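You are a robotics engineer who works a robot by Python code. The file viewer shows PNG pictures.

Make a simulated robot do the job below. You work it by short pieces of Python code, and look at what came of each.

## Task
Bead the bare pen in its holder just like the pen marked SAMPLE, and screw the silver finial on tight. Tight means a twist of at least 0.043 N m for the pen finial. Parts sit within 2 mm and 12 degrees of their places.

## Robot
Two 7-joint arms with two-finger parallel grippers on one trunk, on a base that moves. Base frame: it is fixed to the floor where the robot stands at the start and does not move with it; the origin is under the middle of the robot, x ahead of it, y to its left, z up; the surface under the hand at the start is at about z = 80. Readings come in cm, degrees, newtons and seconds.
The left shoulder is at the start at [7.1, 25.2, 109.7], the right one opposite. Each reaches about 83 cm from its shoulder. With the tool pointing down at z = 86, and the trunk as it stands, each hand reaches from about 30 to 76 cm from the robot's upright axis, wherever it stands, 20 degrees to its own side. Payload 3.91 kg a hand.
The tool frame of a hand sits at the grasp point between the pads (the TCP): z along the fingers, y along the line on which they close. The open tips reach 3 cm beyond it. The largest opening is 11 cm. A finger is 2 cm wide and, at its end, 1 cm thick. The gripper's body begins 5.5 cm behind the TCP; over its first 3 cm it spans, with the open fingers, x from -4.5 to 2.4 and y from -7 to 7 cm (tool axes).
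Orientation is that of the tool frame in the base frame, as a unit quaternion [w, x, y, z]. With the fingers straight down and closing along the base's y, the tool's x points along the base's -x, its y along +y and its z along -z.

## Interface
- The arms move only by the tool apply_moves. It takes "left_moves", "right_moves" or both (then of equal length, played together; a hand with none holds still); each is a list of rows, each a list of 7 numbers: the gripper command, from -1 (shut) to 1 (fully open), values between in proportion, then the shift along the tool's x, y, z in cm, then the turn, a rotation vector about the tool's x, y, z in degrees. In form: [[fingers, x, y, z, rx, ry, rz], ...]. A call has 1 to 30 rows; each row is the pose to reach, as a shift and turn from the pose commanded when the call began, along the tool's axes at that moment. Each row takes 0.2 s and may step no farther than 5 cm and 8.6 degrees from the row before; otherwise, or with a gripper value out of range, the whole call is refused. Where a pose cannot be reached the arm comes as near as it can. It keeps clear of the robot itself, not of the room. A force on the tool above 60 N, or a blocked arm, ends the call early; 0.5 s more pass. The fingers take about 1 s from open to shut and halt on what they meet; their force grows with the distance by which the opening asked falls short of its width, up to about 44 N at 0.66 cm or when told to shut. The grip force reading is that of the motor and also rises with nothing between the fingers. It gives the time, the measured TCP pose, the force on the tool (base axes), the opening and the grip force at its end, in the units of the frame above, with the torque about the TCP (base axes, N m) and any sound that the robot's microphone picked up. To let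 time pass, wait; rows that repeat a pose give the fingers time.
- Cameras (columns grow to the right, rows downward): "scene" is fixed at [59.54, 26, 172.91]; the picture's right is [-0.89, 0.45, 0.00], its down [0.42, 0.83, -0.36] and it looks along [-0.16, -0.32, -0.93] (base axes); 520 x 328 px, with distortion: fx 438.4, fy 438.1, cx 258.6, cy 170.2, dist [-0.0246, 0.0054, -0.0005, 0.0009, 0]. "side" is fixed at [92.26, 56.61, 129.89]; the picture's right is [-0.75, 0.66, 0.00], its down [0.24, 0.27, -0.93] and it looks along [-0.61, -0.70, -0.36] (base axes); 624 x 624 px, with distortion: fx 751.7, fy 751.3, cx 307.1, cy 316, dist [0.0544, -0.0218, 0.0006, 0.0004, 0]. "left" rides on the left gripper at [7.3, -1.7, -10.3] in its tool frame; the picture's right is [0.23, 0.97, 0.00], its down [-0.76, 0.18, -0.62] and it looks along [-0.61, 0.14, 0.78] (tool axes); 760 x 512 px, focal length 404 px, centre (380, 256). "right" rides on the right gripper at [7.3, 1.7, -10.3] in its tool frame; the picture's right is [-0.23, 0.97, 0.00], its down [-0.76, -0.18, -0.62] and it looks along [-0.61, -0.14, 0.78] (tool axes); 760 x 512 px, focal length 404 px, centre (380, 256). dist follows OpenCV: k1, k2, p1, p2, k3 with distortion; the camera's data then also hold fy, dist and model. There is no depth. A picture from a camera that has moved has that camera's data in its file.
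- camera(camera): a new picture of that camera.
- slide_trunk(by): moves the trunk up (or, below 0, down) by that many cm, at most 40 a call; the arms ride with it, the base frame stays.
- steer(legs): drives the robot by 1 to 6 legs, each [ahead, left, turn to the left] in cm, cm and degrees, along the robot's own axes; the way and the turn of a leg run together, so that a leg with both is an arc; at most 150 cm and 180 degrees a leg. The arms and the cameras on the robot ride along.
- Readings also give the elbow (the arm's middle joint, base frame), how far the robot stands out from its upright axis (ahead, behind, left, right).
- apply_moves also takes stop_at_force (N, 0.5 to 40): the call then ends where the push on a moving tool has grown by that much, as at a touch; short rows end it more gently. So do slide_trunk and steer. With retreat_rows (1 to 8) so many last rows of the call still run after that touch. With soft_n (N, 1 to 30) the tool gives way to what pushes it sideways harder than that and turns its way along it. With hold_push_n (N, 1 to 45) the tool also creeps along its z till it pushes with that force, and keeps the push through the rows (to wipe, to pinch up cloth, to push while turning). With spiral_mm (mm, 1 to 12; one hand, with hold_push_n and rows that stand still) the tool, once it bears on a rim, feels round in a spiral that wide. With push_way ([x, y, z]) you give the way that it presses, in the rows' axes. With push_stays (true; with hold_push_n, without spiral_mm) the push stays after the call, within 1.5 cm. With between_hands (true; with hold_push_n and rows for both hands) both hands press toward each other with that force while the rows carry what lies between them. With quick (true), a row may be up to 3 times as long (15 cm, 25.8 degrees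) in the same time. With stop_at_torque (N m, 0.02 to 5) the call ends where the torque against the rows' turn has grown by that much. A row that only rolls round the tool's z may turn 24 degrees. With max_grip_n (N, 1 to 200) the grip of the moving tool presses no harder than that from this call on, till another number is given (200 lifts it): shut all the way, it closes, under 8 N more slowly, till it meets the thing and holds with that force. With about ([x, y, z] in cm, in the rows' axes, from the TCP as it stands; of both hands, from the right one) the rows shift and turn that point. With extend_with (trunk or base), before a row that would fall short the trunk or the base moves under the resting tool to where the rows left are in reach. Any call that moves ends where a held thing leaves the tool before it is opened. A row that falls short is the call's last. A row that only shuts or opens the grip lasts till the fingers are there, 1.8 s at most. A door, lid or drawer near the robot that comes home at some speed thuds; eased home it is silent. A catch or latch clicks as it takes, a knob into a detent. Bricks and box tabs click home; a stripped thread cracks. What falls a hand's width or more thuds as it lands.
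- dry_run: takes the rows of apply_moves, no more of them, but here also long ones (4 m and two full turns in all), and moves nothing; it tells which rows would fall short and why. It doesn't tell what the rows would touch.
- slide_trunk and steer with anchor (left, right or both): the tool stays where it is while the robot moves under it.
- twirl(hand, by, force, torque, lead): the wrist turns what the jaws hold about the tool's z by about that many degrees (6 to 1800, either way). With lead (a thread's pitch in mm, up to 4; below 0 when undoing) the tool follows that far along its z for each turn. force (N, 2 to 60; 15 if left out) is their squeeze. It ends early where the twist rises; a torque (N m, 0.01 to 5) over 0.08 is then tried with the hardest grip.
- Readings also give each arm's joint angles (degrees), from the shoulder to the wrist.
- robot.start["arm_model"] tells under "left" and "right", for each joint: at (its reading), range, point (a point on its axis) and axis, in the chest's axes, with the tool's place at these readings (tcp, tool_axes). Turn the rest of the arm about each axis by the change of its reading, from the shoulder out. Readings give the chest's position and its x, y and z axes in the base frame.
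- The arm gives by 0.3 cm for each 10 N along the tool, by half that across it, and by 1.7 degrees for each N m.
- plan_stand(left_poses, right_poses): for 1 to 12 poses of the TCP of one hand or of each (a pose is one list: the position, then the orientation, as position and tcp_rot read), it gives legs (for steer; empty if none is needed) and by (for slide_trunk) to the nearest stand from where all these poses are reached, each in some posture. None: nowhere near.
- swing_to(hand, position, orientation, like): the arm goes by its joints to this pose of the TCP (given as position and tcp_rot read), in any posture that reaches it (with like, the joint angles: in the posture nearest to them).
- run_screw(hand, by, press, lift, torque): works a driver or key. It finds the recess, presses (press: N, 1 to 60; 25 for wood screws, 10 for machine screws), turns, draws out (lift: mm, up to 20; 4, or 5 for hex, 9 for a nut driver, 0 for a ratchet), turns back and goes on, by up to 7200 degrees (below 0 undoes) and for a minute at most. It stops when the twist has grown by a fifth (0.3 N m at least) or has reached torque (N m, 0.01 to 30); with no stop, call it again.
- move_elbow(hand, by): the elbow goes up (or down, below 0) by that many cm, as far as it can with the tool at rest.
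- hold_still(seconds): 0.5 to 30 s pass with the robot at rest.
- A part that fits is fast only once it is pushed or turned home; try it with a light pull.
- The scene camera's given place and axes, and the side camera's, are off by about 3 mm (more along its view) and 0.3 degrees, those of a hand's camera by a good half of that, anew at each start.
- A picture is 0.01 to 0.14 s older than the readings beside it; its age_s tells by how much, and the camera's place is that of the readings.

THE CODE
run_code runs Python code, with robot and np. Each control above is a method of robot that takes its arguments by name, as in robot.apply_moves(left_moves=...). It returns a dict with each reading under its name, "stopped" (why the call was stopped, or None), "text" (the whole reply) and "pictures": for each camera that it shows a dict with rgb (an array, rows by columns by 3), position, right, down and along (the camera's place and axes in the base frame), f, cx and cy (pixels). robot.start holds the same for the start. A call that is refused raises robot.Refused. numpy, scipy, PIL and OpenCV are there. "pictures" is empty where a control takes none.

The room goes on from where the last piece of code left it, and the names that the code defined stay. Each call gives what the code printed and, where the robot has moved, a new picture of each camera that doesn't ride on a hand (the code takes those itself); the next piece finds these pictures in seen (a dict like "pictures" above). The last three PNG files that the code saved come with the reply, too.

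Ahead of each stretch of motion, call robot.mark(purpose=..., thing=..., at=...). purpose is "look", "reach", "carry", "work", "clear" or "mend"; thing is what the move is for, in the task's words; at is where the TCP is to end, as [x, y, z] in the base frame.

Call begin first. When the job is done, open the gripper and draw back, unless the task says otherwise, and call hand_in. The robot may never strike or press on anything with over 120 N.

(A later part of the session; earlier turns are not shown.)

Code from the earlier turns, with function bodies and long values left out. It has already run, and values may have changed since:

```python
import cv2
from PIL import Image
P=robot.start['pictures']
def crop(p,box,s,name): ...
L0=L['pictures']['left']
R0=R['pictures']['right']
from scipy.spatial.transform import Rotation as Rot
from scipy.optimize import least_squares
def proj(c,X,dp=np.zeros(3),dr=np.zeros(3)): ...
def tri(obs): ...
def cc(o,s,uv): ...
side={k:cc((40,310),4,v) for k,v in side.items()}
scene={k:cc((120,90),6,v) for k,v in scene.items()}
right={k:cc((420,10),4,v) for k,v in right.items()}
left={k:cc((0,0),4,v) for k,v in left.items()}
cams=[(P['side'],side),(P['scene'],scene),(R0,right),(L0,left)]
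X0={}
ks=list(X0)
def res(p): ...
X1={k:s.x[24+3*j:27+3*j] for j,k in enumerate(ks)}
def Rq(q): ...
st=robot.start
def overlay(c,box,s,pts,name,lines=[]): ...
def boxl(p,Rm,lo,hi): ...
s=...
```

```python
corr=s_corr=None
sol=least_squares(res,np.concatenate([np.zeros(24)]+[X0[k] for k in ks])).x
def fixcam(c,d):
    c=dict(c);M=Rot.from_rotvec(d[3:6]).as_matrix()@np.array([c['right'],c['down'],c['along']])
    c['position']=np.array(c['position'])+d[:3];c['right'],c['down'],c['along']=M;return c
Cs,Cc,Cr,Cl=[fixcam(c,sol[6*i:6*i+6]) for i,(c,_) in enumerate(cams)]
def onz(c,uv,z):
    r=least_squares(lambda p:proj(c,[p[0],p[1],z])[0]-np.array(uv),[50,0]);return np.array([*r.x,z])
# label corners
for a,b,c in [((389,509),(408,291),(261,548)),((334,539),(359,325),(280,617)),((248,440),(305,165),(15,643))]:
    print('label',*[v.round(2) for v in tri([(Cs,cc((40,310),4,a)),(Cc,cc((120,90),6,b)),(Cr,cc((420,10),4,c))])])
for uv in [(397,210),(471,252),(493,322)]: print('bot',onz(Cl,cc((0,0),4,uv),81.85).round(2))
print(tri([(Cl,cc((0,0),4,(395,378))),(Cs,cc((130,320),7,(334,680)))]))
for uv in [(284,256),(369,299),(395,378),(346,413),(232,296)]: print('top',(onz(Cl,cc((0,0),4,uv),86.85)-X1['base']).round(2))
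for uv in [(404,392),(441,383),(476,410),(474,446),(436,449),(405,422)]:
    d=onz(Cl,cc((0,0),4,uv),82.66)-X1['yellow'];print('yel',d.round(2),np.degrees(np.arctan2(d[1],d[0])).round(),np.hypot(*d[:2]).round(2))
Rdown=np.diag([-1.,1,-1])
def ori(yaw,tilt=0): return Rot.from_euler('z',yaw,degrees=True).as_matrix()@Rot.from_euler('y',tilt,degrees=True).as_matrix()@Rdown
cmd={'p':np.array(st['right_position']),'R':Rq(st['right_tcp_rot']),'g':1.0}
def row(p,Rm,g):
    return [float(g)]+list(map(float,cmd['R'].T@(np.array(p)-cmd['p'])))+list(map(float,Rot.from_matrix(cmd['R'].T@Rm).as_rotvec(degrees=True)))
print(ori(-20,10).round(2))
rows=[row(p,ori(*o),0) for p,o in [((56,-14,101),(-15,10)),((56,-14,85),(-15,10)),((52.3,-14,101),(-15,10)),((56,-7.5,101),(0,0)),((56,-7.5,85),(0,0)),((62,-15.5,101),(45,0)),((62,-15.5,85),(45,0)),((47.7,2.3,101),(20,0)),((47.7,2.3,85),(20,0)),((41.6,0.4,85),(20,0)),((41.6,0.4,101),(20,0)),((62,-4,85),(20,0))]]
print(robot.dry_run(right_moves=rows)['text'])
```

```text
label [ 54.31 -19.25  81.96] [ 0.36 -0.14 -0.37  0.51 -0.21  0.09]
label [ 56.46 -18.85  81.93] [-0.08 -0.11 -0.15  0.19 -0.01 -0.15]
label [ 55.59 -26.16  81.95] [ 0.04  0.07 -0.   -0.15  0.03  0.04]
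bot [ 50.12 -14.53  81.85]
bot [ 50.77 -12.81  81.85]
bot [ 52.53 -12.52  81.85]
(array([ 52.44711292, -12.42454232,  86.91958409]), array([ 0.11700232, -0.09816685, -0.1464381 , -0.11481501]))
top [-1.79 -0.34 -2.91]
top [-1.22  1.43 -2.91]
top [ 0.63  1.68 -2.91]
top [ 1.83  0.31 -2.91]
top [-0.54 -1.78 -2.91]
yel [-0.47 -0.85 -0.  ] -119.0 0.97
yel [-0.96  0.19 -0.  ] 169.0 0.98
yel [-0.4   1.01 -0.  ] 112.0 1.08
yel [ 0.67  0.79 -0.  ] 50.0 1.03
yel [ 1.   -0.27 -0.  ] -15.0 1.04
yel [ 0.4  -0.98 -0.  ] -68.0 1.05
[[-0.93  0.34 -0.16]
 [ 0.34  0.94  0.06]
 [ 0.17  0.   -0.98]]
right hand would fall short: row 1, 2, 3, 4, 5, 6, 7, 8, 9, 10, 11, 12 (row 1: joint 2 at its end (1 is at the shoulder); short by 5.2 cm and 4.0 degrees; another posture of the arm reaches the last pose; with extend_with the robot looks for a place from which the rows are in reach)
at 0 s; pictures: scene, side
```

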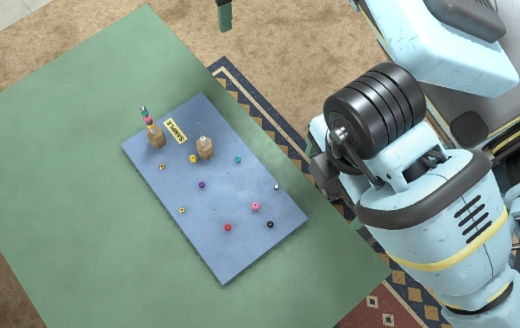

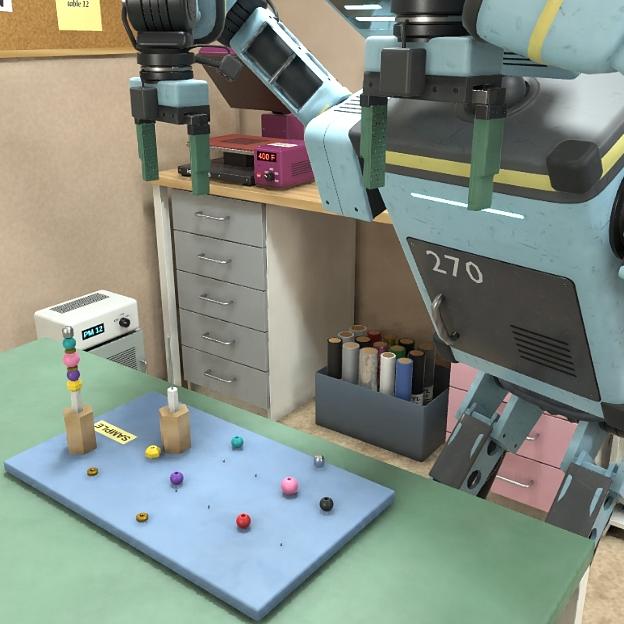

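```python
AM=st['arm_model']
def fk(h,q,rd=st,full=False):
    m=AM[h];Rm=np.eye(3);t=np.zeros(3);pts=[]
    for i in range(7):
        a=np.array(m['axis'][i]);p=np.array(m['point'][i]);pts.append(Rm@p+t)
        Ri=Rot.from_rotvec(a/np.linalg.norm(a)*np.radians(q[i]-m['at'][i])).as_matrix()
        t=Rm@(p-Ri@p)+t;Rm=Rm@Ri
    C=np.array(rd['chest axes']).T;c=np.array(rd['chest position'])
    p=c+C@(Rm@np.array(m['tcp'])+t);Rt=C@Rm@np.array(m['tool_axes']).T
    if full: return p,Rt,[c+C@x for x in pts]
    return p,Rt
print(fk('right',AM['right']['at'],full=True))
def ik(h,p,Rm,q0,w=0.002,rd=st):
    rg=np.array(AM[h]['range'])
    def f(q):
        a,b=fk(h,q,rd);return np.concatenate([a-p,Rot.from_matrix(b@Rm.T).as_rotvec(degrees=True)*.5,w*(q-q0)])
    r=least_squares(f,np.clip(q0,rg[:,0]+1,rg[:,1]-1),bounds=(rg[:,0],rg[:,1]),max_nfev=60);return r.x,np.linalg.norm(r.fun[:6])
rng=np.random.default_rng(0)
for h in('right','left'):
    rg=np.array(AM[h]['range'])
    for p,o in [((55.5,-14,101),(-10,7)),((55.2,-14,85),(-10,7))]:
        out=[]
        for i in range(14):
            q0=np.array(AM[h]['at']) if i==0 else rng.uniform(rg[:,0],rg[:,1])
            q,e=ik(h,np.array(p),ori(*o),q0)
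            if e<.1 or i==0: print(h,p,q.round(),round(e,2),fk(h,q,full=True)[2][3].round())
```

```text
(array([ 41.386664, -27.74    , 112.930712]), array([[-1.00007918e+00,  0.00000000e+00,  3.59820000e-04],
       [ 0.00000000e+00,  1.00000000e+00,  0.00000000e+00],
       [-3.59820000e-04,  0.00000000e+00, -1.00007918e+00]]), [array([  7.1424, -18.12  , 109.6904]), array([  7.1424, -25.12  , 109.6904]), array([  9.536586, -32.27    , 116.240954]), array([ 17.71408 , -47.56    , 132.074148]), array([ 26.39645 , -42.23    , 133.414618]), array([ 41.379474, -27.74    , 131.927802]), array([ 41.382476, -27.74    , 126.43024 ])])
right (55.5, -14, 101) [-48. 147.  90.  88. 106. -96.  67.] 2.94 [ 36. -41. 116.]
right (55.5, -14, 101) [ 116.   24.  -66.   81.  -91.  115. -113.] 0.0 [ 39. -36. 109.]
right (55.5, -14, 101) [ 136.   27.  -97.   81.  -70.   96. -116.] 0.0 [ 37. -37. 118.]
right (55.5, -14, 101) [ 133.   27.  -93.   81.  -73.   98. -115.] 0.0 [ 37. -37. 117.]
right (55.2, -14, 85) [-66. 147.  89.  90.  91. -86.  67.] 2.41 [ 37. -41. 107.]
right (55.2, -14, 85) [  90.   20.  -52.   83.   63. -113.   60.] 0.0 [ 36. -34.  95.]
right (55.2, -14, 85) [  88.   19.  -49.   83.   61. -115.   59.] 0.0 [ 36. -34.  94.]
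right (55.2, -14, 85) [  88.   19.  -49.   83.   61. -115.   59.] 0.0 [ 36. -34.  94.]
right (55.2, -14, 85) [ 128.   25. -112.   83.  106.  -75.   63.] 0.0 [ 38. -37. 113.]
right (55.2, -14, 85) [ 109.   28.  -83.   83.  -94.   94. -115.] 0.0 [ 37. -38. 104.]
left (55.5, -14, 101) [ 131.  -23.  -90.   30.  104. -100.   44.] 1.47 [ 36.  10. 116.]
left (55.2, -14, 85) [113. -23. -90.  31.  90. -90.  44.] 0.92 [ 36.  10. 106.]
at 0 s; pictures: none, as the robot has not moved
```

```python
qa=np.array(AM['right']['at'])
pA=np.array([55.9,-14.05,106.])
for q0 in ([136,27,-97,81,110,-96,64],[148,24,-112,81,120,-86,64]):
    qb,e=ik('right',pA,ori(-10,7),np.array(q0,float));print(qb.round(),e)
    for t in np.linspace(0,1,9):
        p,Rm,pts=fk('right',qa+t*(qb-qa),full=True);print(' ',p.round(),Rm[:,2].round(2),pts[3].round())
q=qb
for p,o in [((56,-14,85),(-10,7)),((52.3,-14,101),(-10,7)),((56,-7.5,101),(0,0)),((56,-7.5,85),(0,0)),((62,-15.5,101),(45,0)),((62,-15.5,85),(45,0)),((47.7,2.3,101),(20,0)),((47.7,2.3,85),(20,0)),((41.6,0.4,85),(20,0)),((41.6,0.4,101),(20,0)),((62,-4,85),(20,0))]:
    q,e=ik('right',np.array(p),ori(*o),q);print(p,o,q.round(),round(e,2))
```

```text
[ 140.   25.  -95.   75.  113. -101.   62.] 0.0001524001395025565
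  [ 41. -28. 113.] [ 0.  0. -1.] [ 18. -48. 132.]
  [ 41. -39. 114.] [ 0.11  0.16 -0.98] [ 11. -53. 127.]
  [ 40. -46. 112.] [ 0.17  0.34 -0.92] [  8. -57. 120.]
  [ 42. -47. 106.] [ 0.17  0.52 -0.83] [  9. -58. 112.]
  [ 45. -44. 102.] [ 0.09  0.66 -0.75] [ 14. -58. 106.]
  [ 50. -36. 100.] [-0.05  0.69 -0.72] [ 22. -55. 104.]
  [ 53. -27. 100.] [-0.19  0.59 -0.78] [ 29. -50. 106.]
  [ 55. -19. 102.] [-0.23  0.36 -0.91] [ 35. -43. 112.]
  [ 56. -14. 106.] [-0.12  0.02 -0.99] [ 37. -36. 120.]
[ 149.   23. -110.   75.  123.  -93.   58.] 0.00020706463035302756
  [ 41. -28. 113.] [ 0.  0. -1.] [ 18. -48. 132.]
  [ 41. -39. 114.] [ 0.1   0.18 -0.98] [ 11. -53. 127.]
  [ 40. -45. 111.] [ 0.18  0.4  -0.9 ] [  8. -57. 120.]
  [ 42. -46. 106.] [ 0.17  0.6  -0.78] [  9. -58. 112.]
  [ 46. -41. 101.] [ 0.07  0.73 -0.68] [ 15. -57. 106.]
  [ 50. -32. 100.] [-0.09  0.75 -0.66] [ 23. -54. 105.]
  [ 53. -23. 100.] [-0.23  0.63 -0.74] [ 30. -49. 108.]
  [ 54. -17. 102.] [-0.26  0.37 -0.89] [ 35. -43. 115.]
  [ 56. -14. 106.] [-0.12  0.02 -0.99] [ 36. -35. 124.]
(56, -14, 85) (-10, 7) [ 131.   23. -118.   81.  111.  -72.   61.] 0.0
(52.3, -14, 101) (-10, 7) [ 147.   28. -112.   90.  121.  -85.   65.] 0.0
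(56, -7.5, 101) (0, 0) [ 145.   16. -110.   80.  116.  -83.   57.] 0.0
(56, -7.5, 85) (0, 0) [ 132.   15. -118.   82.  106.  -68.   61.] 0.0
(62, -15.5, 101) (45, 0) [ 140.   21. -108.   67.  111.  -88.   -2.] 0.0
(62, -15.5, 85) (45, 0) [ 127.   21. -113.   70.  104.  -73.    0.] 0.0
(47.7, 2.3, 101) (20, 0) [ 148.    7. -107.   89.  118.  -79.   55.] 0.0
(47.7, 2.3, 85) (20, 0) [ 134.    4. -117.   91.  105.  -64.   60.] 0.0
(41.6, 0.4, 85) (20, 0) [ 138.    7. -119.  106.  101.  -61.   71.] 0.0
(41.6, 0.4, 101) (20, 0) [ 151.   12. -105.  104.  118.  -76.   65.] 0.0
(62, -4, 85) (20, 0) [ 126.    4. -115.   57.  109.  -73.   29.] 0.0
at 0 s; pictures: none, as the robot has not moved
```

```python
pA=np.array([55.0,-14.5,111.5])
qb,e=ik('right',pA,ori(-10,7),np.array([150,24,-104,78,122,-98,62.]));print(qb.round(),e)
zmin=999
for t in np.linspace(0,1,41):
    p,Rm=fk('right',qa+t*(qb-qa));zmin=min(zmin,*[(p+Rm@np.array([0,y,3]))[2] for y in(-6.5,6.5)])
print('lowest tip',zmin)
def quat(Rm):
    x,y,z,w=Rot.from_matrix(Rm).as_quat();return [float(w),float(x),float(y),float(z)]
shots={}
def snap(name,rd):
    c=robot.camera(camera='right')['pictures']['right'];c=dict(c)
    c['p']=np.array(rd['right_position']);c['R']=Rq(rd['right_tcp_rot']);shots[name]=c;return c
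if zmin>99:
    robot.mark(purpose='reach',thing='yellow bead',at=[55.5,-14.0,85.2])
    rd=robot.swing_to(hand='right',position=list(pA),orientation=quat(ori(-10,7)),like=list(map(float,qb)))
    print(rd['text'])
    cmd['p']=pA.copy();cmd['R']=ori(-10,7)
    c=snap('A',rd);Image.fromarray(c['rgb']).save('r.png');print({k:v for k,v in c.items() if k!='rgb'})
```

```text
[ 150.   23. -104.   72.  123. -101.   59.] 0.00014443224923823503
lowest tip 96.17927432079794
at 0 s; pictures: none, as the robot has not moved
```

```python
pens=[np.array([51.87,-14.15,96.8]),np.array([60.43,-21.67,97.8])]
def dpen(x):
    return min(np.linalg.norm(x-np.array([a[0],a[1],min(x[2],a[2])])) for a in pens)
dm=999
for t in np.linspace(0,1,41):
    p,Rm=fk('right',qa+t*(qb-qa))
    for y in(-6.5,6.5):
        x=p+Rm@np.array([0,y,3]);dm=min(dm,dpen(x))
print(dm)
if dm>5:
    robot.mark(purpose='reach',thing='yellow bead',at=[55.5,-14.0,85.2])
    rd=robot.swing_to(hand='right',position=list(map(float,pA)),orientation=quat(ori(-10,7)),like=list(map(float,qb)))
    print(rd['text'])
    cmd['p']=pA.copy();cmd['R']=ori(-10,7)
    c=snap('A',rd);Image.fromarray(c['rgb']).save('r.png');print({k:v for k,v in c.items() if k!='rgb'})
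```

```text
9.287913848150104
time_s: 6.6
left_position: [41.03, 13.5, 118.25]
left_tcp_rot: [0.0, 0.0, 1.0, 0.0]
left_contact_force: [0.1, -0.4, 0.1]
left_torque: [0.0, 0.02, 0.04]
left_gripper_width: 11.01
left_gripper_force: 0.2
left_joint angles: [144.0, 31.1, -70.5, 101.5, 119.2, -115.0, 80.8]
left_elbow: [33.96, 40.05, 123.1]
right_position: [55.1, -14.48, 111.54]
right_tcp_rot: [-0.063, 0.086, 0.994, 0.005]
right_contact_force: [-0.4, 0.4, 0.4]
right_torque: [0.01, 0.01, 0.0]
right_gripper_width: 11.0
right_gripper_force: 0.1
right_joint angles: [150.8, 22.8, -104.9, 72.2, 123.7, -100.5, 58.1]
right_elbow: [34.74, -35.62, 125.38]
trunk travel left (down, up): [-36.1, 15.3]
robot x, y, heading: [-0.16, 0.2, -0.0]
stands out: [63.0, 30.3, 47.2, 43.1]
chest position: [5.46, -0.05, 110.82]
chest axes: [[0.8667, -0.0001, -0.4988], [0.0, 1.0, -0.0001], [0.4988, 0.0001, 0.8667]]
{'position': array([ 49.33, -11.77, 122.76]), 'right': array([ 0.3905,  0.9203, -0.027 ]), 'down': array([ 0.7904, -0.3201,  0.5223]), 'along': array([ 0.472 , -0.2253, -0.8523]), 'f': 404.0, 'cx': 380.0, 'cy': 256.0, 'age_s': 0.033, 'p': array([ 55.1 , -14.48, 111.54]), 'R': array([[-9.77256945e-01,  1.71696554e-01, -1.24455437e-01],
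       [ 1.70435830e-01,  9.85149476e-01,  2.07879323e-02],
       [ 1.26176425e-01, -8.96514599e-04, -9.92007412e-01]])}
at 7 s; pictures: scene, side, r.png
```

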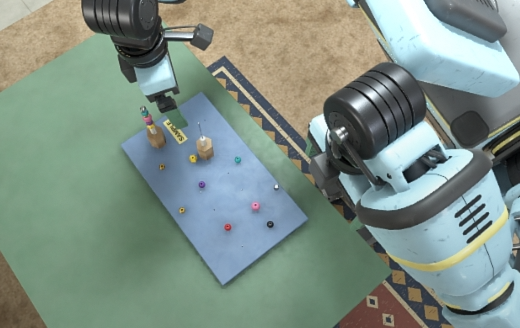

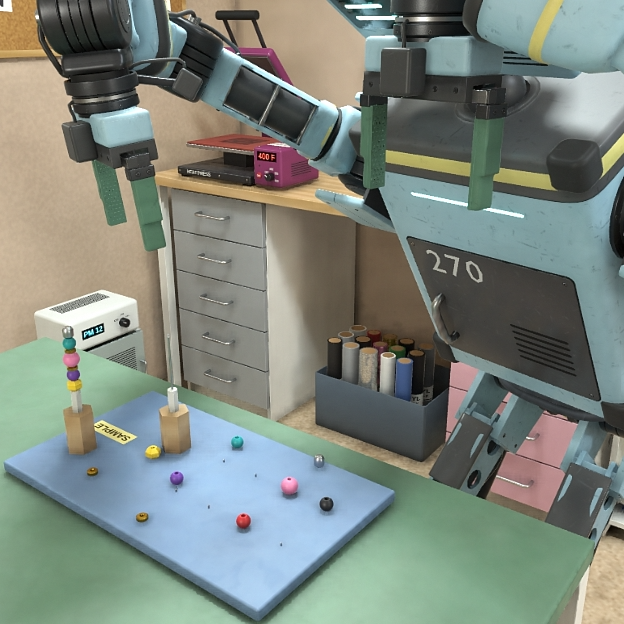

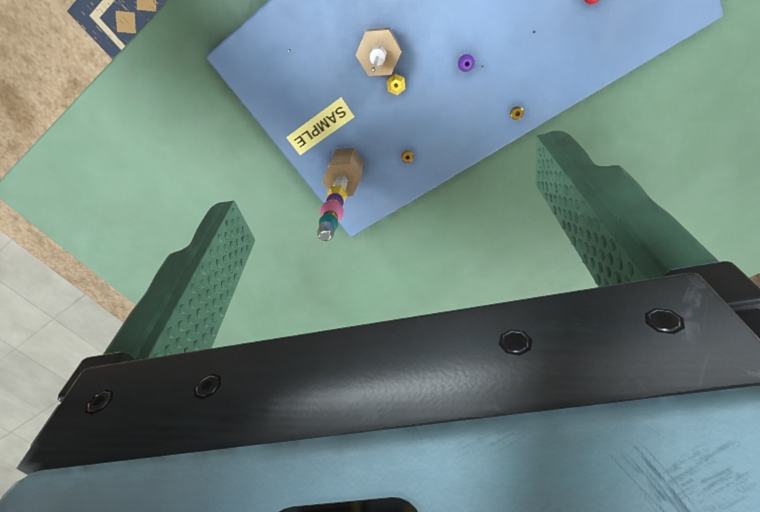

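```python
from scipy.interpolate import PchipInterpolator
def gw(w): return max(-1.,min(1.,w/11*2-1))
def brief(rd):
    print('t',rd['time_s'],'p',rd['right_position'],'cmd',cmd['p'].round(2),'F',rd['right_contact_force'],'T',rd['right_torque'],'w',rd['right_gripper_width'],'gf',rd['right_gripper_force'],'stop',rd['stopped'])
    ex=[l for l in rd['text'].split('\n') if not l.startswith(('left_','right_','time_s','trunk t','robot x','stands','chest'))]
    if ex: print('  ',ex)
def plan(p,Rm=None,g=None,via=(),vmax=3.0,wmax=7.,rwin=(0,1),gwin=(0,1),nmin=2,blend=2.0):
    Rm=cmd['R'] if Rm is None else Rm;g=cmd['g'] if g is None else g
    W=[cmd['p']]+[np.array(v,float) for v in via]+[np.array(p,float)]
    pts=[W[0]]
    for a,b,c in zip(W,W[1:],W[2:]):
        r=min(blend,np.linalg.norm(b-a)*.5,np.linalg.norm(c-b)*.5)
        u=b+(a-b)/np.linalg.norm(a-b)*r;v=b+(c-b)/np.linalg.norm(c-b)*r
        pts+=[(1-t)**2*u+2*t*(1-t)*b+t*t*v for t in np.linspace(0,1,9)]
    pts=np.array(pts+[W[-1]]);S=np.r_[0,np.cumsum(np.linalg.norm(np.diff(pts,axis=0),axis=1)+1e-9)]
    rv=Rot.from_matrix(cmd['R'].T@Rm).as_rotvec()
    n=int(max(nmin,np.ceil(1.5*S[-1]/vmax),np.ceil(1.5*np.degrees(np.linalg.norm(rv))/wmax/(rwin[1]-rwin[0]))))
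    n=min(n,30);out=[]
    for i in range(1,n+1):
        t=i/n;s=3*t*t-2*t**3
        x=np.array([np.interp(s*S[-1],S,pts[:,k]) for k in range(3)])
        a=np.clip((s-rwin[0])/(rwin[1]-rwin[0]),0,1)
        out.append((x,cmd['R']@Rot.from_rotvec(rv*a).as_matrix(),g if s>=gwin[0] else cmd['g']))
    return out
def run(path,**kw):
    global rd
    rd=robot.apply_moves(right_moves=[row(*a) for a in path],**kw)
    cmd['p'],cmd['R'],cmd['g']=np.array(path[-1][0],float),path[-1][1],path[-1][2]
    if rd['stopped'] or 'hold_push_n' in kw or 'soft_n' in kw:
        cmd['p']=np.array(rd['right_position'])
    brief(rd);return rd
def go(p,Rm=None,g=None,kw={},**k): return run(plan(p,Rm,g,**k),**kw)
go([55.4,-14.0,101.5],g=gw(3.0))
c=snap('B',rd);crop(c,(230,0,560,260),4,'r.png')
crop(shots['A'],(270,0,610,250),4,'a.png')
```

```text
t 8.1 p [55.29, -14.11, 101.43] cmd [ 55.4 -14.  101.5] F [-0.7, 0.2, 0.0] T [-0.02, -0.01, -0.01] w 2.99 gf 0.1 stop None
   ["right joints allow a turn about the tool's z of: [130.0, -240.0]"]
at 8 s; pictures: scene, side, r.png, a.png
```

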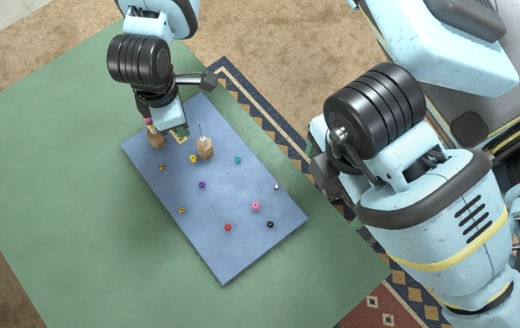

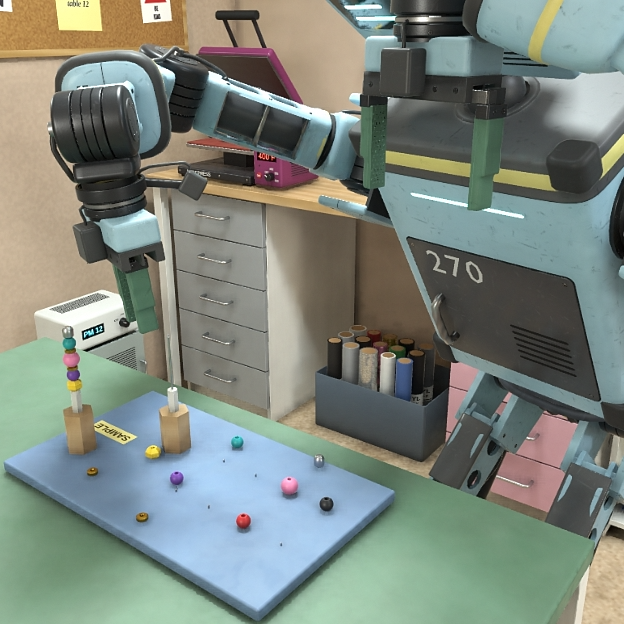

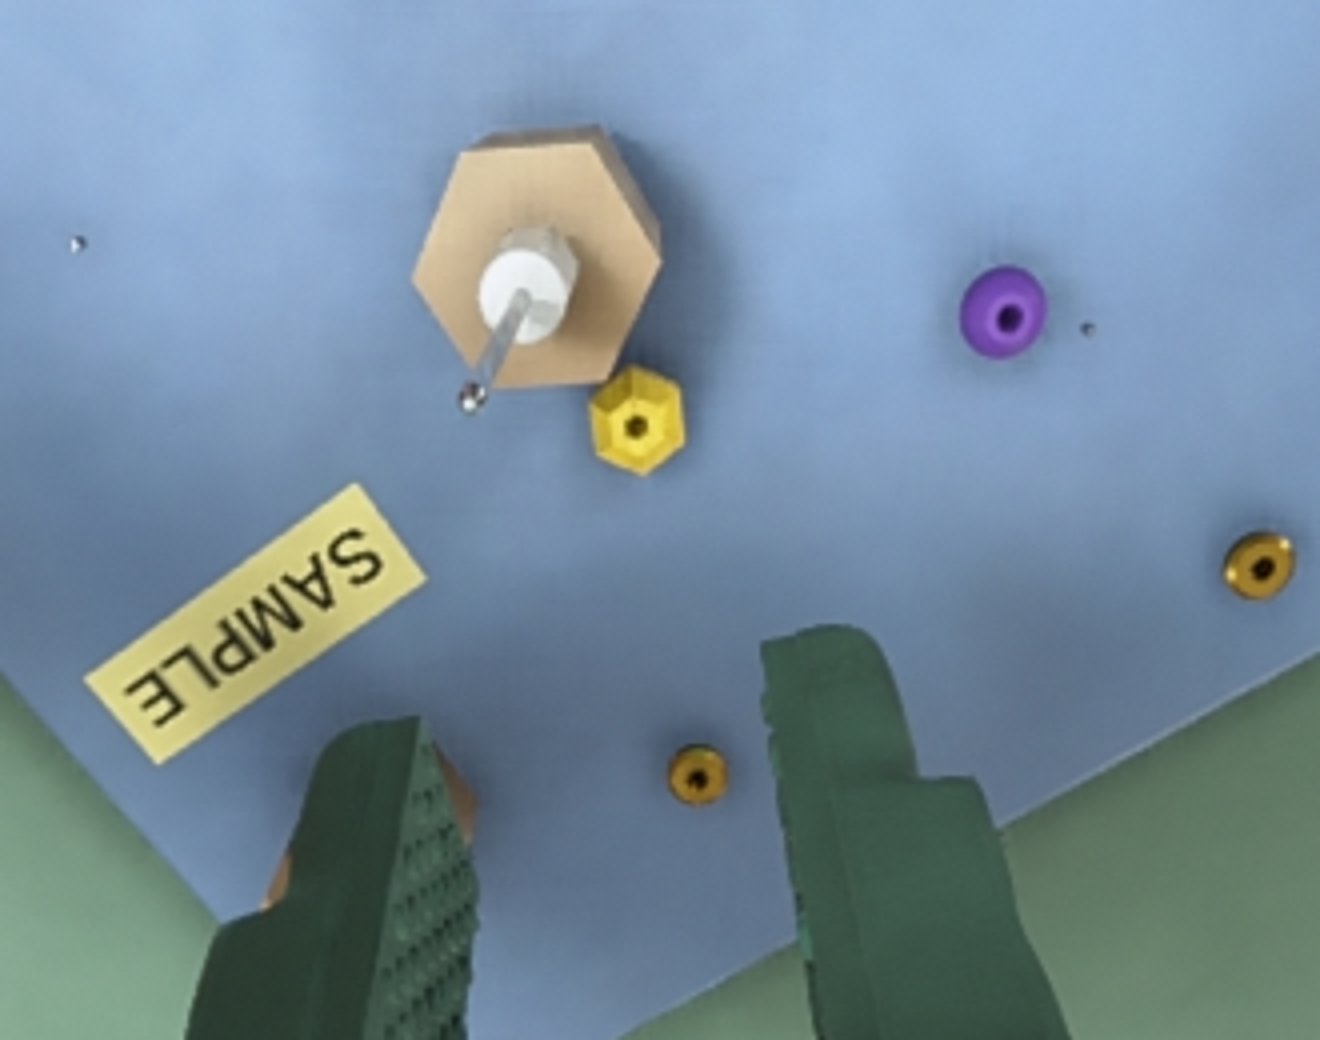

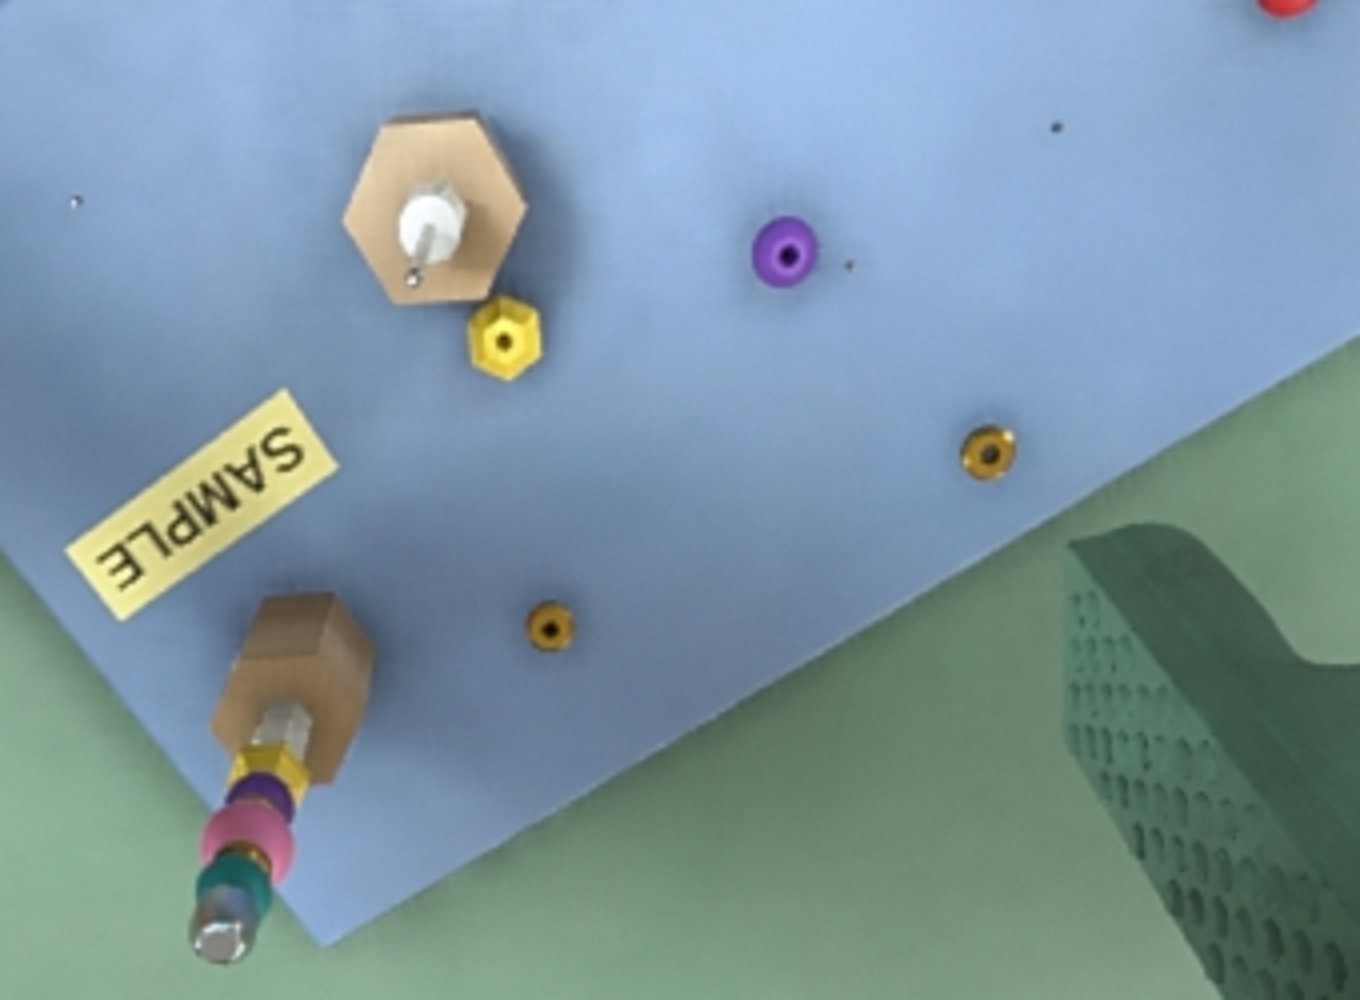

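```python
c0=dict(R0);c0['p']=np.array(st['right_position']);c0['R']=Rq(st['right_tcp_rot']);shots['0']=c0
def camM(c): return np.array([c['right'],c['down'],c['along']])
for k,c in shots.items(): print(k,(c['R'].T@(c['position']-c['p'])).round(3),(camM(c)@c['R']).round(4).ravel())
OB={'0':dict(right)}
OB['0'].update({k:cc((420,10),4,v) for k,v in {'l1':(261,548),'l2':(280,617),'l3':(15,643),'l4':(42,710),'p6':(141,371)}.items()})
OB['A']={k:cc((270,0),4,v) for k,v in {'l1':(287,388),'l2':(340,466),'l3':(65,550),'l4':(122,620),'p6':(76,202),'p5':(849,265),'p3':(1056,127),'purple':(785,252),'yellow':(505.5,338),'gold1':(551,626),'gold2':(988,453),'tip':(413.5,278),'base':(430,229),'sfin':(224,930),'h1':(384,124),'h2':(476,117),'h3':(527,207),'h4':(487,300),'h5':(392,304),'h6':(342,218)}.items()}
OB['B']={k:cc((230,0),4,v) for k,v in {'l1':(358,482),'l2':(428,578),'l3':(83,680),'l4':(159,766),'p6':(78,244),'p5':(1088,328),'purple':(1003.5,312),'yellow':(637,420),'gold1':(698,774),'gold2':(1260,565),'tip':(472,398),'base':(524,296),'h1':(461,152),'h2':(591,142),'h3':(662,262),'h4':(607,382),'h6':(412,277)}.items()}
FX={'side':(P['side'],dict(side)),'scene':(P['scene'],dict(scene)),'left':(L0,dict(left))}
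FX['side'][1].update({'l1':cc((40,310),4,(389,509)),'l2':cc((40,310),4,(334,539)),'l3':cc((40,310),4,(248,440)),'h3':cc((130,320),7,(334,680))})
FX['scene'][1].update({'l1':cc((120,90),6,(408,291)),'l2':cc((120,90),6,(359,325)),'l3':cc((120,90),6,(305,165))})
FX['left'][1].update({k:cc((0,0),4,v) for k,v in {'h1':(284,256),'h2':(369,299),'h3':(395,378),'h4':(346,413),'h6':(232,296)}.items()})
Mt=np.mean([camM(c)@c['R'] for c in shots.values()],0);U,_,Vt=np.linalg.svd(Mt);Mt=U@Vt
pt=np.mean([c['R'].T@(c['position']-c['p']) for c in shots.values()],0)
CT={'position':pt,'right':Mt[0],'down':Mt[1],'along':Mt[2],'f':404.,'cx':380.,'cy':256.}
for X,uv in [((1,5.5,3),(537,136.25)),((-1,5.5,3),(536.25,186.25)),((1,-5.5,3),(233,201)),((-1,-5.5,3),(255,240)),((1,1.5,3),(420.5,160.5)),((1,-1.5,3),(335.25,179))]: print(X,uv,proj(CT,X).round(1))
LM=dict(X1)
def hcam(c,he,dn=np.zeros(6)):
    return fixcam(c,np.r_[c['R']@he[:3]+dn[:3],he[3:6]+dn[3:]])
def bundle(sp=.02,sr=.03,verbose=True):
    global HE,DN,FC
    names=list(OB)
    cnt={}
    for d in list(OB.values())+[v[1] for v in FX.values()]:
        for k in d: cnt[k]=cnt.get(k,0)+1
    K=[k for k in cnt if cnt[k]>1];ix={k:i for i,k in enumerate(K)}
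    for k in K:
        if k not in LM: LM[k]=tri([(shots[n],OB[n][k]) for n in names if k in OB[n]]+[(c,d[k]) for c,d in FX.values() if k in d])[0]
    n0=6+6*len(FX);n1=n0+6*len(names)
    def f(p,det=False):
        X=p[n1:].reshape(-1,3);r=[p[:3]/.17,p[3:6]/np.radians(.17)];D={}
        for i,(n,(c,d)) in enumerate(FX.items()):
            e=p[6+6*i:12+6*i];s=1 if i<2 else .55;kk=[k for k in d if k in ix]
            D[n]=(kk,proj(c,X[[ix[k] for k in kk]],e[:3],e[3:])-[d[k] for k in kk])
            r+=[e[:3]/(.3*s),e[3:]/np.radians(.3*s),D[n][1].ravel()/.3]
        for i,n in enumerate(names):
            e=p[n0+6*i:n0+6*i+6];d=OB[n];kk=[k for k in d if k in ix]
            D[n]=(kk,proj(hcam(shots[n],p[:6],e),X[[ix[k] for k in kk]])-[d[k] for k in kk])
            r+=[e[:3]/sp,e[3:]/np.radians(sr),D[n][1].ravel()/.3]
        return D if det else np.concatenate(r)
    s=least_squares(f,np.r_[np.zeros(n1),np.concatenate([LM[k] for k in K])],loss='soft_l1',f_scale=2.)
    HE=s.x[:6];DN={n:s.x[n0+6*i:n0+6*i+6] for i,n in enumerate(names)}
    FC={n:s.x[6+6*i:12+6*i] for i,n in enumerate(FX)}
    sd=np.sqrt(np.diag(np.linalg.inv(s.jac.T@s.jac)))
    for k in K: LM[k]=s.x[n1+3*ix[k]:n1+3*ix[k]+3]
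    print('cost',round(s.cost,1),'HE',HE[:3].round(3),np.degrees(HE[3:]).round(3),'sd',sd[:3].round(3),np.degrees(sd[3:6]).round(3))
    if verbose:
        for n,(kk,e) in f(s.x,True).items(): print(n,'rms',np.sqrt((e**2).mean()).round(2),[(k,v.round(1)) for k,v in zip(kk,e) if abs(v).max()>.7],DN[n][:3].round(3) if n in DN else '',np.degrees(DN[n][3:]).round(3) if n in DN else '')
        print({k:LM[k].round(2).tolist() for k in K})
bundle()
```

```text
A [  7.516   1.669 -10.356] [-0.2282  0.9737 -0.0027 -0.7611 -0.1801 -0.6231 -0.6072 -0.1401  0.7821]
B [  7.308   1.83  -10.504] [-0.2264  0.974  -0.0027 -0.76   -0.1783 -0.625  -0.6092 -0.1394  0.7806]
0 [  7.27    1.681 -10.337] [-0.2279  0.9737  0.0014 -0.761  -0.1773 -0.6242 -0.6075 -0.1434  0.7812]
(1, 5.5, 3) (537, 136.25) [[529.4 133.3]]
(-1, 5.5, 3) (536.25, 186.25) [[529.5 184.1]]
(1, -5.5, 3) (233, 201) [[232.5 197.3]]
(-1, -5.5, 3) (255, 240) [[254.4 238.7]]
(1, 1.5, 3) (420.5, 160.5) [[414.  158.2]]
(1, -1.5, 3) (335.25, 179) [[333.3 175.6]]
cost 47.2 HE [-0.069 -0.079 -0.14 ] [ 0.154 -0.105  0.091] sd [0.11  0.121 0.129] [0.109 0.085 0.095]
side rms 0.12 []  
scene rms 0.17 []  
left rms 0.16 []  
0 rms 0.16 [] [-0.005  0.01  -0.006] [-0.021 -0.019  0.009]
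A rms 0.23 [] [0.041 0.    0.014] [ 0.101 -0.015 -0.003]
B rms 0.15 [] [-0.03  -0.013 -0.007] [-0.031  0.034 -0.003]
{'purple': [56.08, -7.36, 82.59], 'teal': [46.48, -9.15, 82.58], 'pink': [47.79, 2.35, 82.83], 'red': [55.09, 3.81, 82.62], 'gold1': [62.26, -15.33, 82.2], 'sfin': [60.6, -21.57, 97.02], 'spink': [60.58, -21.55, 93.56], 'p1': [49.69, -7.42, 82.08], 'p2': [48.72, -2.53, 82.08], 'p3': [56.05, -1.11, 82.1], 'p5': [57.0, -6.01, 82.11], 'l1': [54.46, -19.14, 81.95], 'l2': [56.61, -18.73, 81.92], 'l3': [55.79, -26.05, 81.94], 'l4': [57.99, -25.61, 81.92], 'p6': [48.98, -21.79, 82.06], 'yellow': [55.32, -13.84, 82.65], 'gold2': [62.27, -4.06, 82.21], 'tip': [51.98, -14.09, 96.65], 'base': [52.0, -14.07, 89.75], 'h1': [50.2, -14.43, 86.82], 'h2': [50.8, -12.69, 86.76], 'h3': [52.61, -12.33, 86.92], 'h4': [53.85, -13.72, 86.89], 'h6': [51.39, -15.81, 86.91], 'black': [46.79, 7.23, 82.6], 'finial': [41.76, 0.45, 82.53], 'p4': [54.11, 8.67, 82.08]}
at 8 s; pictures: none, as the robot has not moved
```

```python
print(ori(-10,7).T@(shots['A']['position']-pA), (camM(shots['A'])@ori(-10,7)).round(4).ravel())
print(ori(-10,7).T@(shots['B']['position']-cmd['p']),(camM(shots['B'])@ori(-10,7)).round(4).ravel())
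for i in range(3):
    r=robot.camera(camera='right');c=r['pictures']['right'];print(r['text'],r['taken'],{k:v for k,v in c.items() if k!='rgb'})
print({k:v for k,v in shots['B'].items() if k!='rgb'})
g=lambda c:cv2.cvtColor(c['rgb'],cv2.COLOR_RGB2GRAY).astype(np.float32)[0:150,250:550]
print(cv2.phaseCorrelate(g(c),g(shots['B'])))
print(seen.keys())
```

```text
[  7.38501348   1.70394    -10.437795  ] [-2.264e-01  9.741e-01 -6.000e-04 -7.641e-01 -1.780e-01 -6.200e-01
 -6.041e-01 -1.399e-01  7.845e-01]
[  7.34540995   1.70103785 -10.4527328 ] [-2.246e-01  9.744e-01 -6.000e-04 -7.630e-01 -1.762e-01 -6.219e-01
 -6.061e-01 -1.391e-01  7.831e-01]
taken  {'position': array([ 49.77, -11.28, 112.77]), 'right': array([ 0.3888,  0.9209, -0.0268]), 'down': array([ 0.7899, -0.3182,  0.5243]), 'along': array([ 0.4743, -0.2249, -0.8511]), 'f': 404.0, 'cx': 380.0, 'cy': 256.0, 'age_s': 0.023}
taken  {'position': array([ 49.77, -11.28, 112.77]), 'right': array([ 0.3888,  0.9209, -0.0268]), 'down': array([ 0.7899, -0.3182,  0.5243]), 'along': array([ 0.4743, -0.2249, -0.8511]), 'f': 404.0, 'cx': 380.0, 'cy': 256.0, 'age_s': 0.023}
taken  {'position': array([ 49.77, -11.28, 112.77]), 'right': array([ 0.3888,  0.9209, -0.0268]), 'down': array([ 0.7899, -0.3182,  0.5243]), 'along': array([ 0.4743, -0.2249, -0.8511]), 'f': 404.0, 'cx': 380.0, 'cy': 256.0, 'age_s': 0.023}
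{'position': array([ 49.77, -11.28, 112.77]), 'right': array([ 0.3888,  0.9209, -0.0268]), 'down': array([ 0.7899, -0.3182,  0.5243]), 'along': array([ 0.4743, -0.2249, -0.8511]), 'f': 404.0, 'cx': 380.0, 'cy': 256.0, 'age_s': 0.023, 'p': array([ 55.29, -14.11, 101.43]), 'R': array([[-9.77256945e-01,  1.71696554e-01, -1.24455437e-01],
       [ 1.70435830e-01,  9.85149476e-01,  2.07879323e-02],
       [ 1.26176425e-01, -8.96514599e-04, -9.92007412e-01]])}
((-0.012115362102377958, -0.0007598188734618816), 0.9725304054260254)
dict_keys(['scene', 'side'])
at 8 s; pictures: none, as the robot has not moved
```

```python
shots['A']['cp']=pA.copy();shots['A']['cR']=ori(-10,7);shots['B']['cp']=cmd['p'].copy();shots['B']['cR']=ori(-10,7)
def snap(name,rd):
    c=dict(robot.camera(camera='right')['pictures']['right'])
    c['p']=np.array(rd['right_position']);c['R']=Rq(rd['right_tcp_rot']);c['cp']=cmd['p'].copy();c['cR']=cmd['R'].copy();c['rd']={k:v for k,v in rd.items() if k!='pictures'};shots[name]=c
    print('cam in cmd frame',(cmd['R'].T@(c['position']-cmd['p'])).round(3),Rot.from_matrix(camM(c)@cmd['R']@Mt.T).as_rotvec(degrees=True).round(2))
    return c
pg=LM['yellow']-cmd['R']@np.array([.25,0,2.65]);print(pg)
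go(pg+[0,0,2.2],vmax=2.5)
c=snap('C',rd);crop(c,(130,0,640,300),3,'r.png')
```

```text
[ 55.88192635 -13.93665876  85.24926633]
t 10.4 p [55.83, -13.93, 87.51] cmd [ 55.88 -13.94  87.45] F [-0.6, -0.1, 1.0] T [-0.01, -0.01, -0.04] w 2.99 gf 0.1 stop None
   ["right joints allow a turn about the tool's z of: [120.0, -230.0]"]
cam in cmd frame [  7.385   1.671 -10.469] [-0.24  0.04  0.23]
at 10 s; pictures: scene, side, r.png
```

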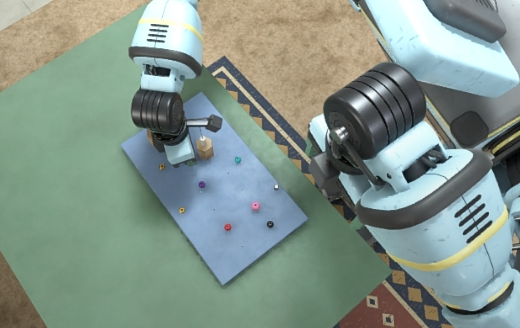

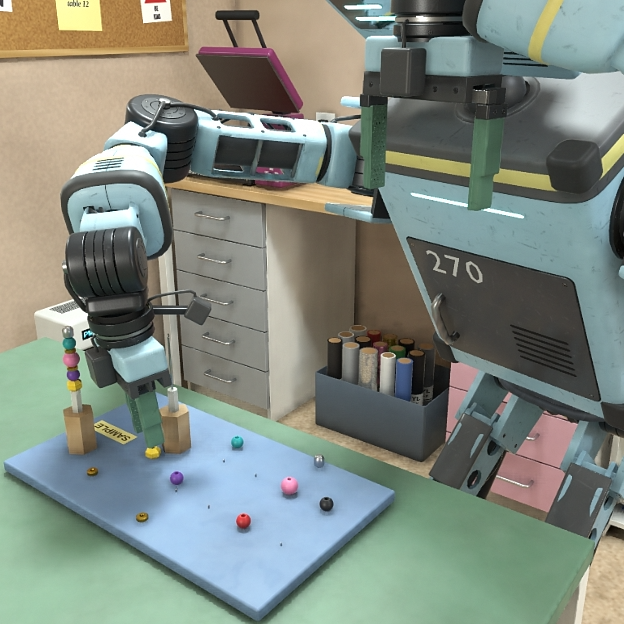

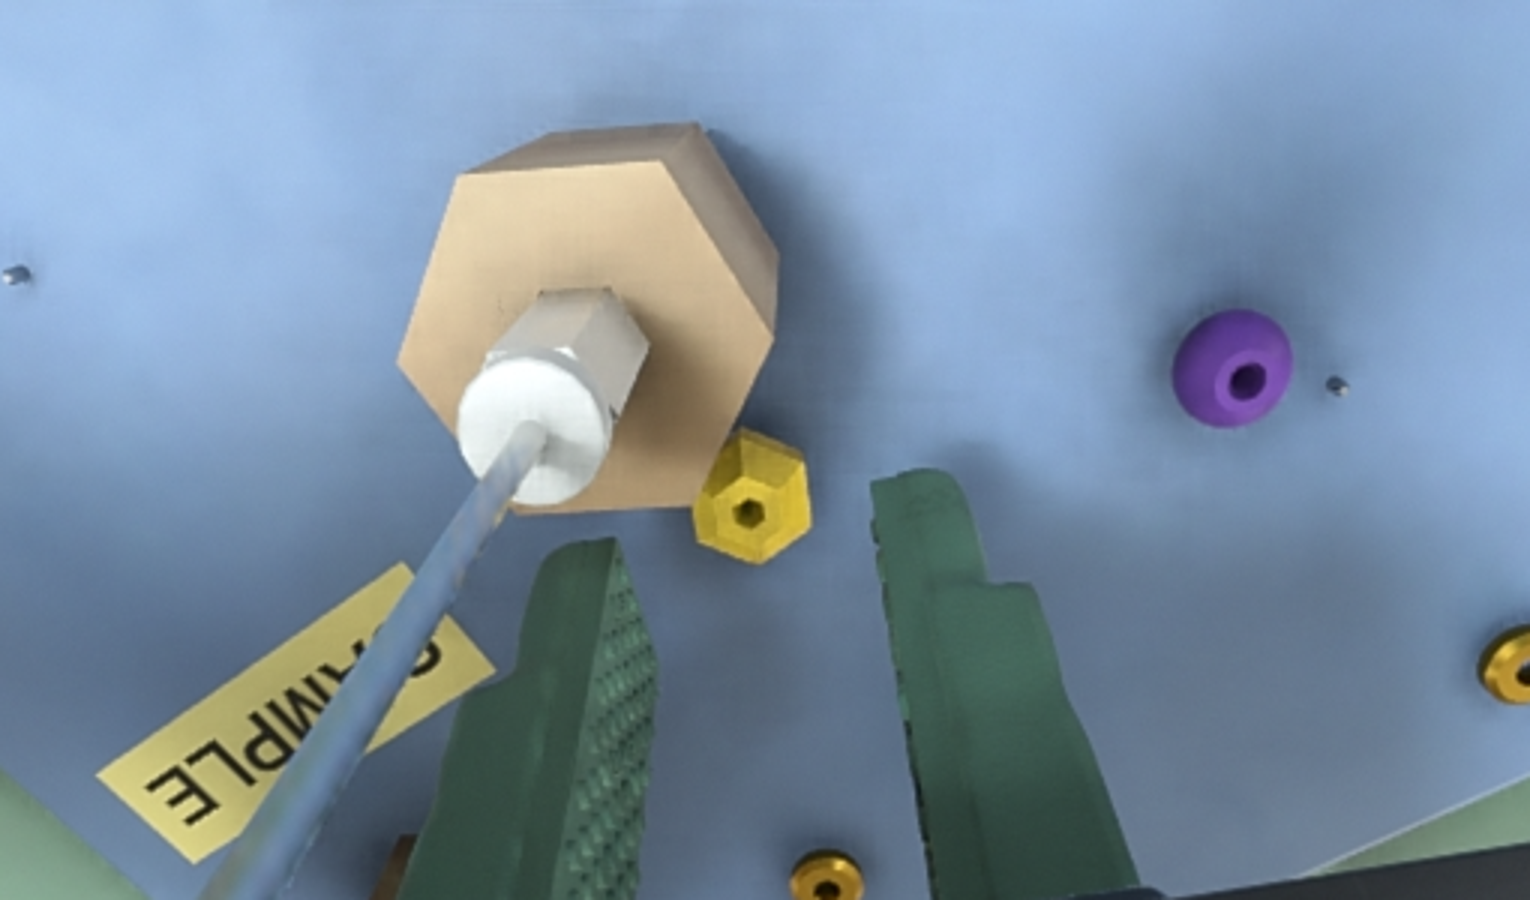

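```python
OB['C']={k:cc((130,0),3,v) for k,v in {'l1':(403,561),'l2':(497,671),'l3':(95,776),'l4':(193,865),'p6':(16,275),'p5':(1337,386),'purple':(1232.5,368.5),'ytop':(749,513),'base':(534,433),'h1':(457,175),'h2':(661,161),'h3':(774,337),'h6':(397,361)}.items()}
OB['B']['ytop']=cc((230,0),4,(636.5,427));OB['A']['ytop']=cc((270,0),4,(504.5,342));FX['left'][1]['ytop']=cc((0,0),4,(428,421));FX['side'][1]['ytop']=cc((130,320),7,(160,892))
pt=np.array([7.3,1.7,-10.35])
al=-pt+np.array([0,0,-.95]);al=np.array([-.6075,-.1415,.7816]);rt=np.array([-.2268,.9739,0]);al/=np.linalg.norm(al);rt-=al*(al@rt);rt/=np.linalg.norm(rt)
Mt=np.array([rt,np.cross(al,rt),al]);print(Mt.round(4))
CT={'position':pt,'right':Mt[0],'down':Mt[1],'along':Mt[2],'f':404.,'cx':380.,'cy':256.}
FING=[((1,5.5),(537,136.25)),((-1,5.5),(536.25,186.25)),((1,-5.5),(233,201)),((-1,-5.5),(255,240)),((1,1.495),(420.3,160.5)),((1,-1.495),(335.25,179)),((-1,-1.495),(349.5,221.5))]
from scipy.sparse import lil_matrix
def bundle(sp=.03,sr=.06,verbose=True):
    global HE,DN,FC,CTc,FG
    names=list(OB);cnt={}
    for d in list(OB.values())+[v[1] for v in FX.values()]:
        for k in d: cnt[k]=cnt.get(k,0)+1
    K=[k for k in cnt if cnt[k]>1];ix={k:i for i,k in enumerate(K)}
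    for k in K:
        if k not in LM: LM[k]=tri([(shots[n],OB[n][k]) for n in names if k in OB[n]]+[(c,d[k]) for c,d in FX.values() if k in d])[0]
    n0=6+6*len(FX);n1=n0+6*len(names)+3
    def f(p,det=False):
        X=p[n1:].reshape(-1,3);r=[p[:3]/.17,p[3:6]/np.radians(.17)];D={}
        fg=p[n1-3:n1];r+=[fg/[.08,.15,.03]]
        D['fing']=(list(range(len(FING))),proj(CT,[[a*(1+fg[0]),b+np.sign(b)*fg[1],3+fg[2]] for (a,b),_ in FING],p[:3],p[3:6])-[u for _,u in FING]);r+=[D['fing'][1].ravel()/.5]
        for i,(n,(c,d)) in enumerate(FX.items()):
            e=p[6+6*i:12+6*i];s=1 if i<2 else .55;kk=[k for k in d if k in ix]
            D[n]=(kk,proj(c,X[[ix[k] for k in kk]],e[:3],e[3:])-[d[k] for k in kk])
            r+=[e[:3]/(.3*s),e[3:]/np.radians(.3*s),D[n][1].ravel()/.25]
        for i,n in enumerate(names):
            e=p[n0+6*i:n0+6*i+6];d=OB[n];kk=[k for k in d if k in ix]
            D[n]=(kk,proj(hcam(shots[n],p[:6],e),X[[ix[k] for k in kk]])-[d[k] for k in kk])
            r+=[e[:3]/sp,e[3:]/np.radians(sr),D[n][1].ravel()/.25]
        return D if det else np.concatenate(r)
    s=least_squares(f,np.r_[np.zeros(n1),np.concatenate([LM[k] for k in K])],loss='soft_l1',f_scale=2.,x_scale='jac')
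    HE=s.x[:6];DN={n:s.x[n0+6*i:n0+6*i+6] for i,n in enumerate(names)};FG=s.x[n1-3:n1]
    FC={n:s.x[6+6*i:12+6*i] for i,n in enumerate(FX)};CTc=fixcam(CT,HE)
    sd=np.sqrt(np.diag(np.linalg.inv(s.jac.T@s.jac)))
    for k in K: LM[k]=s.x[n1+3*ix[k]:n1+3*ix[k]+3]
    print('cost',round(s.cost,1),'HE',HE[:3].round(3),np.degrees(HE[3:]).round(3),'sd',sd[:3].round(3),np.degrees(sd[3:6]).round(3),'fg',FG.round(3))
    if verbose:
        for n,(kk,e) in f(s.x,True).items(): print(n,'rms',np.sqrt((e**2).mean()).round(2),[(k,v.round(1)) for k,v in zip(kk,e) if abs(v).max()>.7],DN[n][:3].round(3) if n in DN else '',np.degrees(DN[n][3:]).round(3) if n in DN else '')
        print({k:LM[k].round(2).tolist() for k in K})
bundle()
def toolpose(n):
    c=hcam(shots[n],HE,DN.get(n,np.zeros(6)));Rm=camM(c).T@camM(CTc);return c['position']-Rm@CTc['position'],Rm
for n in 'ABC':
    p,Rm=toolpose(n);print(n,(p-shots[n]['cp']).round(3),Rot.from_matrix(Rm@shots[n]['cR'].T).as_rotvec(degrees=True).round(2))
print('yellow in tool after 2.2 down',Rm.T@(LM['yellow']-p+[0,0,2.2]),Rm.T@(LM['ytop']-p+[0,0,2.2]))
```

```text
[[-0.2268  0.9739  0.    ]
 [-0.7612 -0.1773 -0.6238]
 [-0.6075 -0.1415  0.7816]]
cost 78.2 HE [ 0.132 -0.08   0.092] [ 0.133 -0.005  0.068] sd [0.033 0.023 0.054] [0.084 0.075 0.07 ] fg [-0.034  0.077 -0.014]
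fing rms 0.37 [(1, array([ 0.1, -0.7]))]  
side rms 0.13 []  
scene rms 0.16 []  
left rms 0.19 []  
0 rms 0.16 [] [-0.007  0.004  0.005] [-0.047 -0.045  0.02 ]
A rms 0.28 [('h1', array([-0.6,  0.7])), ('h2', array([-0.1,  0.8]))] [ 0.036 -0.005  0.018] [0.161 0.009 0.001]
B rms 0.14 [] [-0.004 -0.04  -0.026] [-0.025  0.086 -0.014]
C rms 0.16 [] [-0.014  0.032  0.01 ] [ 0.    -0.035 -0.015]
{'purple': [55.86, -7.4, 82.32], 'teal': [46.26, -9.19, 82.32], 'pink': [47.58, 2.32, 82.56], 'red': [54.88, 3.77, 82.35], 'gold1': [62.04, -15.4, 81.93], 'sfin': [60.38, -21.62, 96.78], 'spink': [60.35, -21.6, 93.32], 'p1': [49.46, -7.47, 81.81], 'p2': [48.5, -2.57, 81.81], 'p3': [55.84, -1.16, 81.83], 'p5': [56.79, -6.05, 81.85], 'l1': [54.22, -19.21, 81.7], 'l2': [56.37, -18.8, 81.68], 'l3': [55.56, -26.12, 81.68], 'l4': [57.73, -25.67, 81.7], 'p6': [48.73, -21.84, 81.81], 'yellow': [55.09, -13.89, 82.39], 'gold2': [62.07, -4.11, 81.94], 'tip': [51.76, -14.11, 96.42], 'base': [51.78, -14.09, 89.49], 'h1': [49.98, -14.48, 86.61], 'h2': [50.59, -12.75, 86.51], 'h3': [52.38, -12.37, 86.66], 'h4': [53.63, -13.76, 86.65], 'h6': [51.17, -15.84, 86.67], 'ytop': [55.08, -13.9, 82.97], 'black': [46.58, 7.2, 82.32], 'finial': [41.53, 0.42, 82.25], 'p4': [53.91, 8.64, 81.8]}
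A [-0.053  0.027  0.104] [0.07 0.09 0.02]
B [-0.063 -0.016  0.065] [0.05 0.16 0.07]
C [-0.123  0.035  0.115] [0.04 0.22 0.13]
yellow in tool after 2.2 down [ 0.27621213 -0.10352053  3.03453358] [ 0.365509   -0.11366021  2.46333215]
at 10 s; pictures: none, as the robot has not moved
```

```python
p,Rm=toolpose('C')
d=LM['yellow']-Rm@np.array([.25,0,2.62])-p;print(d)
go(cmd['p']+d,nmin=4,kw=dict(stop_at_force=4))
if not rd['stopped']:
    snap('D',rd)
    run([(cmd['p'],cmd['R'],-1)],max_grip_n=15)
c=snap('E',rd);crop(c,(130,0,640,300),3,'r.png')
```

```text
[-0.09480654 -0.08878274 -2.60784574]
t 12.0 p [55.83, -14.01, 84.91] cmd [ 55.79 -14.03  84.84] F [-0.7, 1.2, 0.0] T [-0.01, -0.01, -0.04] w 2.99 gf 0.0 stop None
   ["right joints allow a turn about the tool's z of: [120.0, -230.0]"]
cam in cmd frame [  7.254   1.744 -10.503] [-0.29 -0.01  0.05]
t 13.3 p [55.83, -14.02, 84.9] cmd [ 55.79 -14.03  84.84] F [0.1, -0.6, -0.9] T [0.03, 0.05, -0.02] w 1.65 gf 13.1 stop None
   ["right joints allow a turn about the tool's z of: [120.0, -230.0]"]
cam in cmd frame [  7.258   1.723 -10.482] [-0.29 -0.    0.05]
at 13 s; pictures: scene, side, r.png
```

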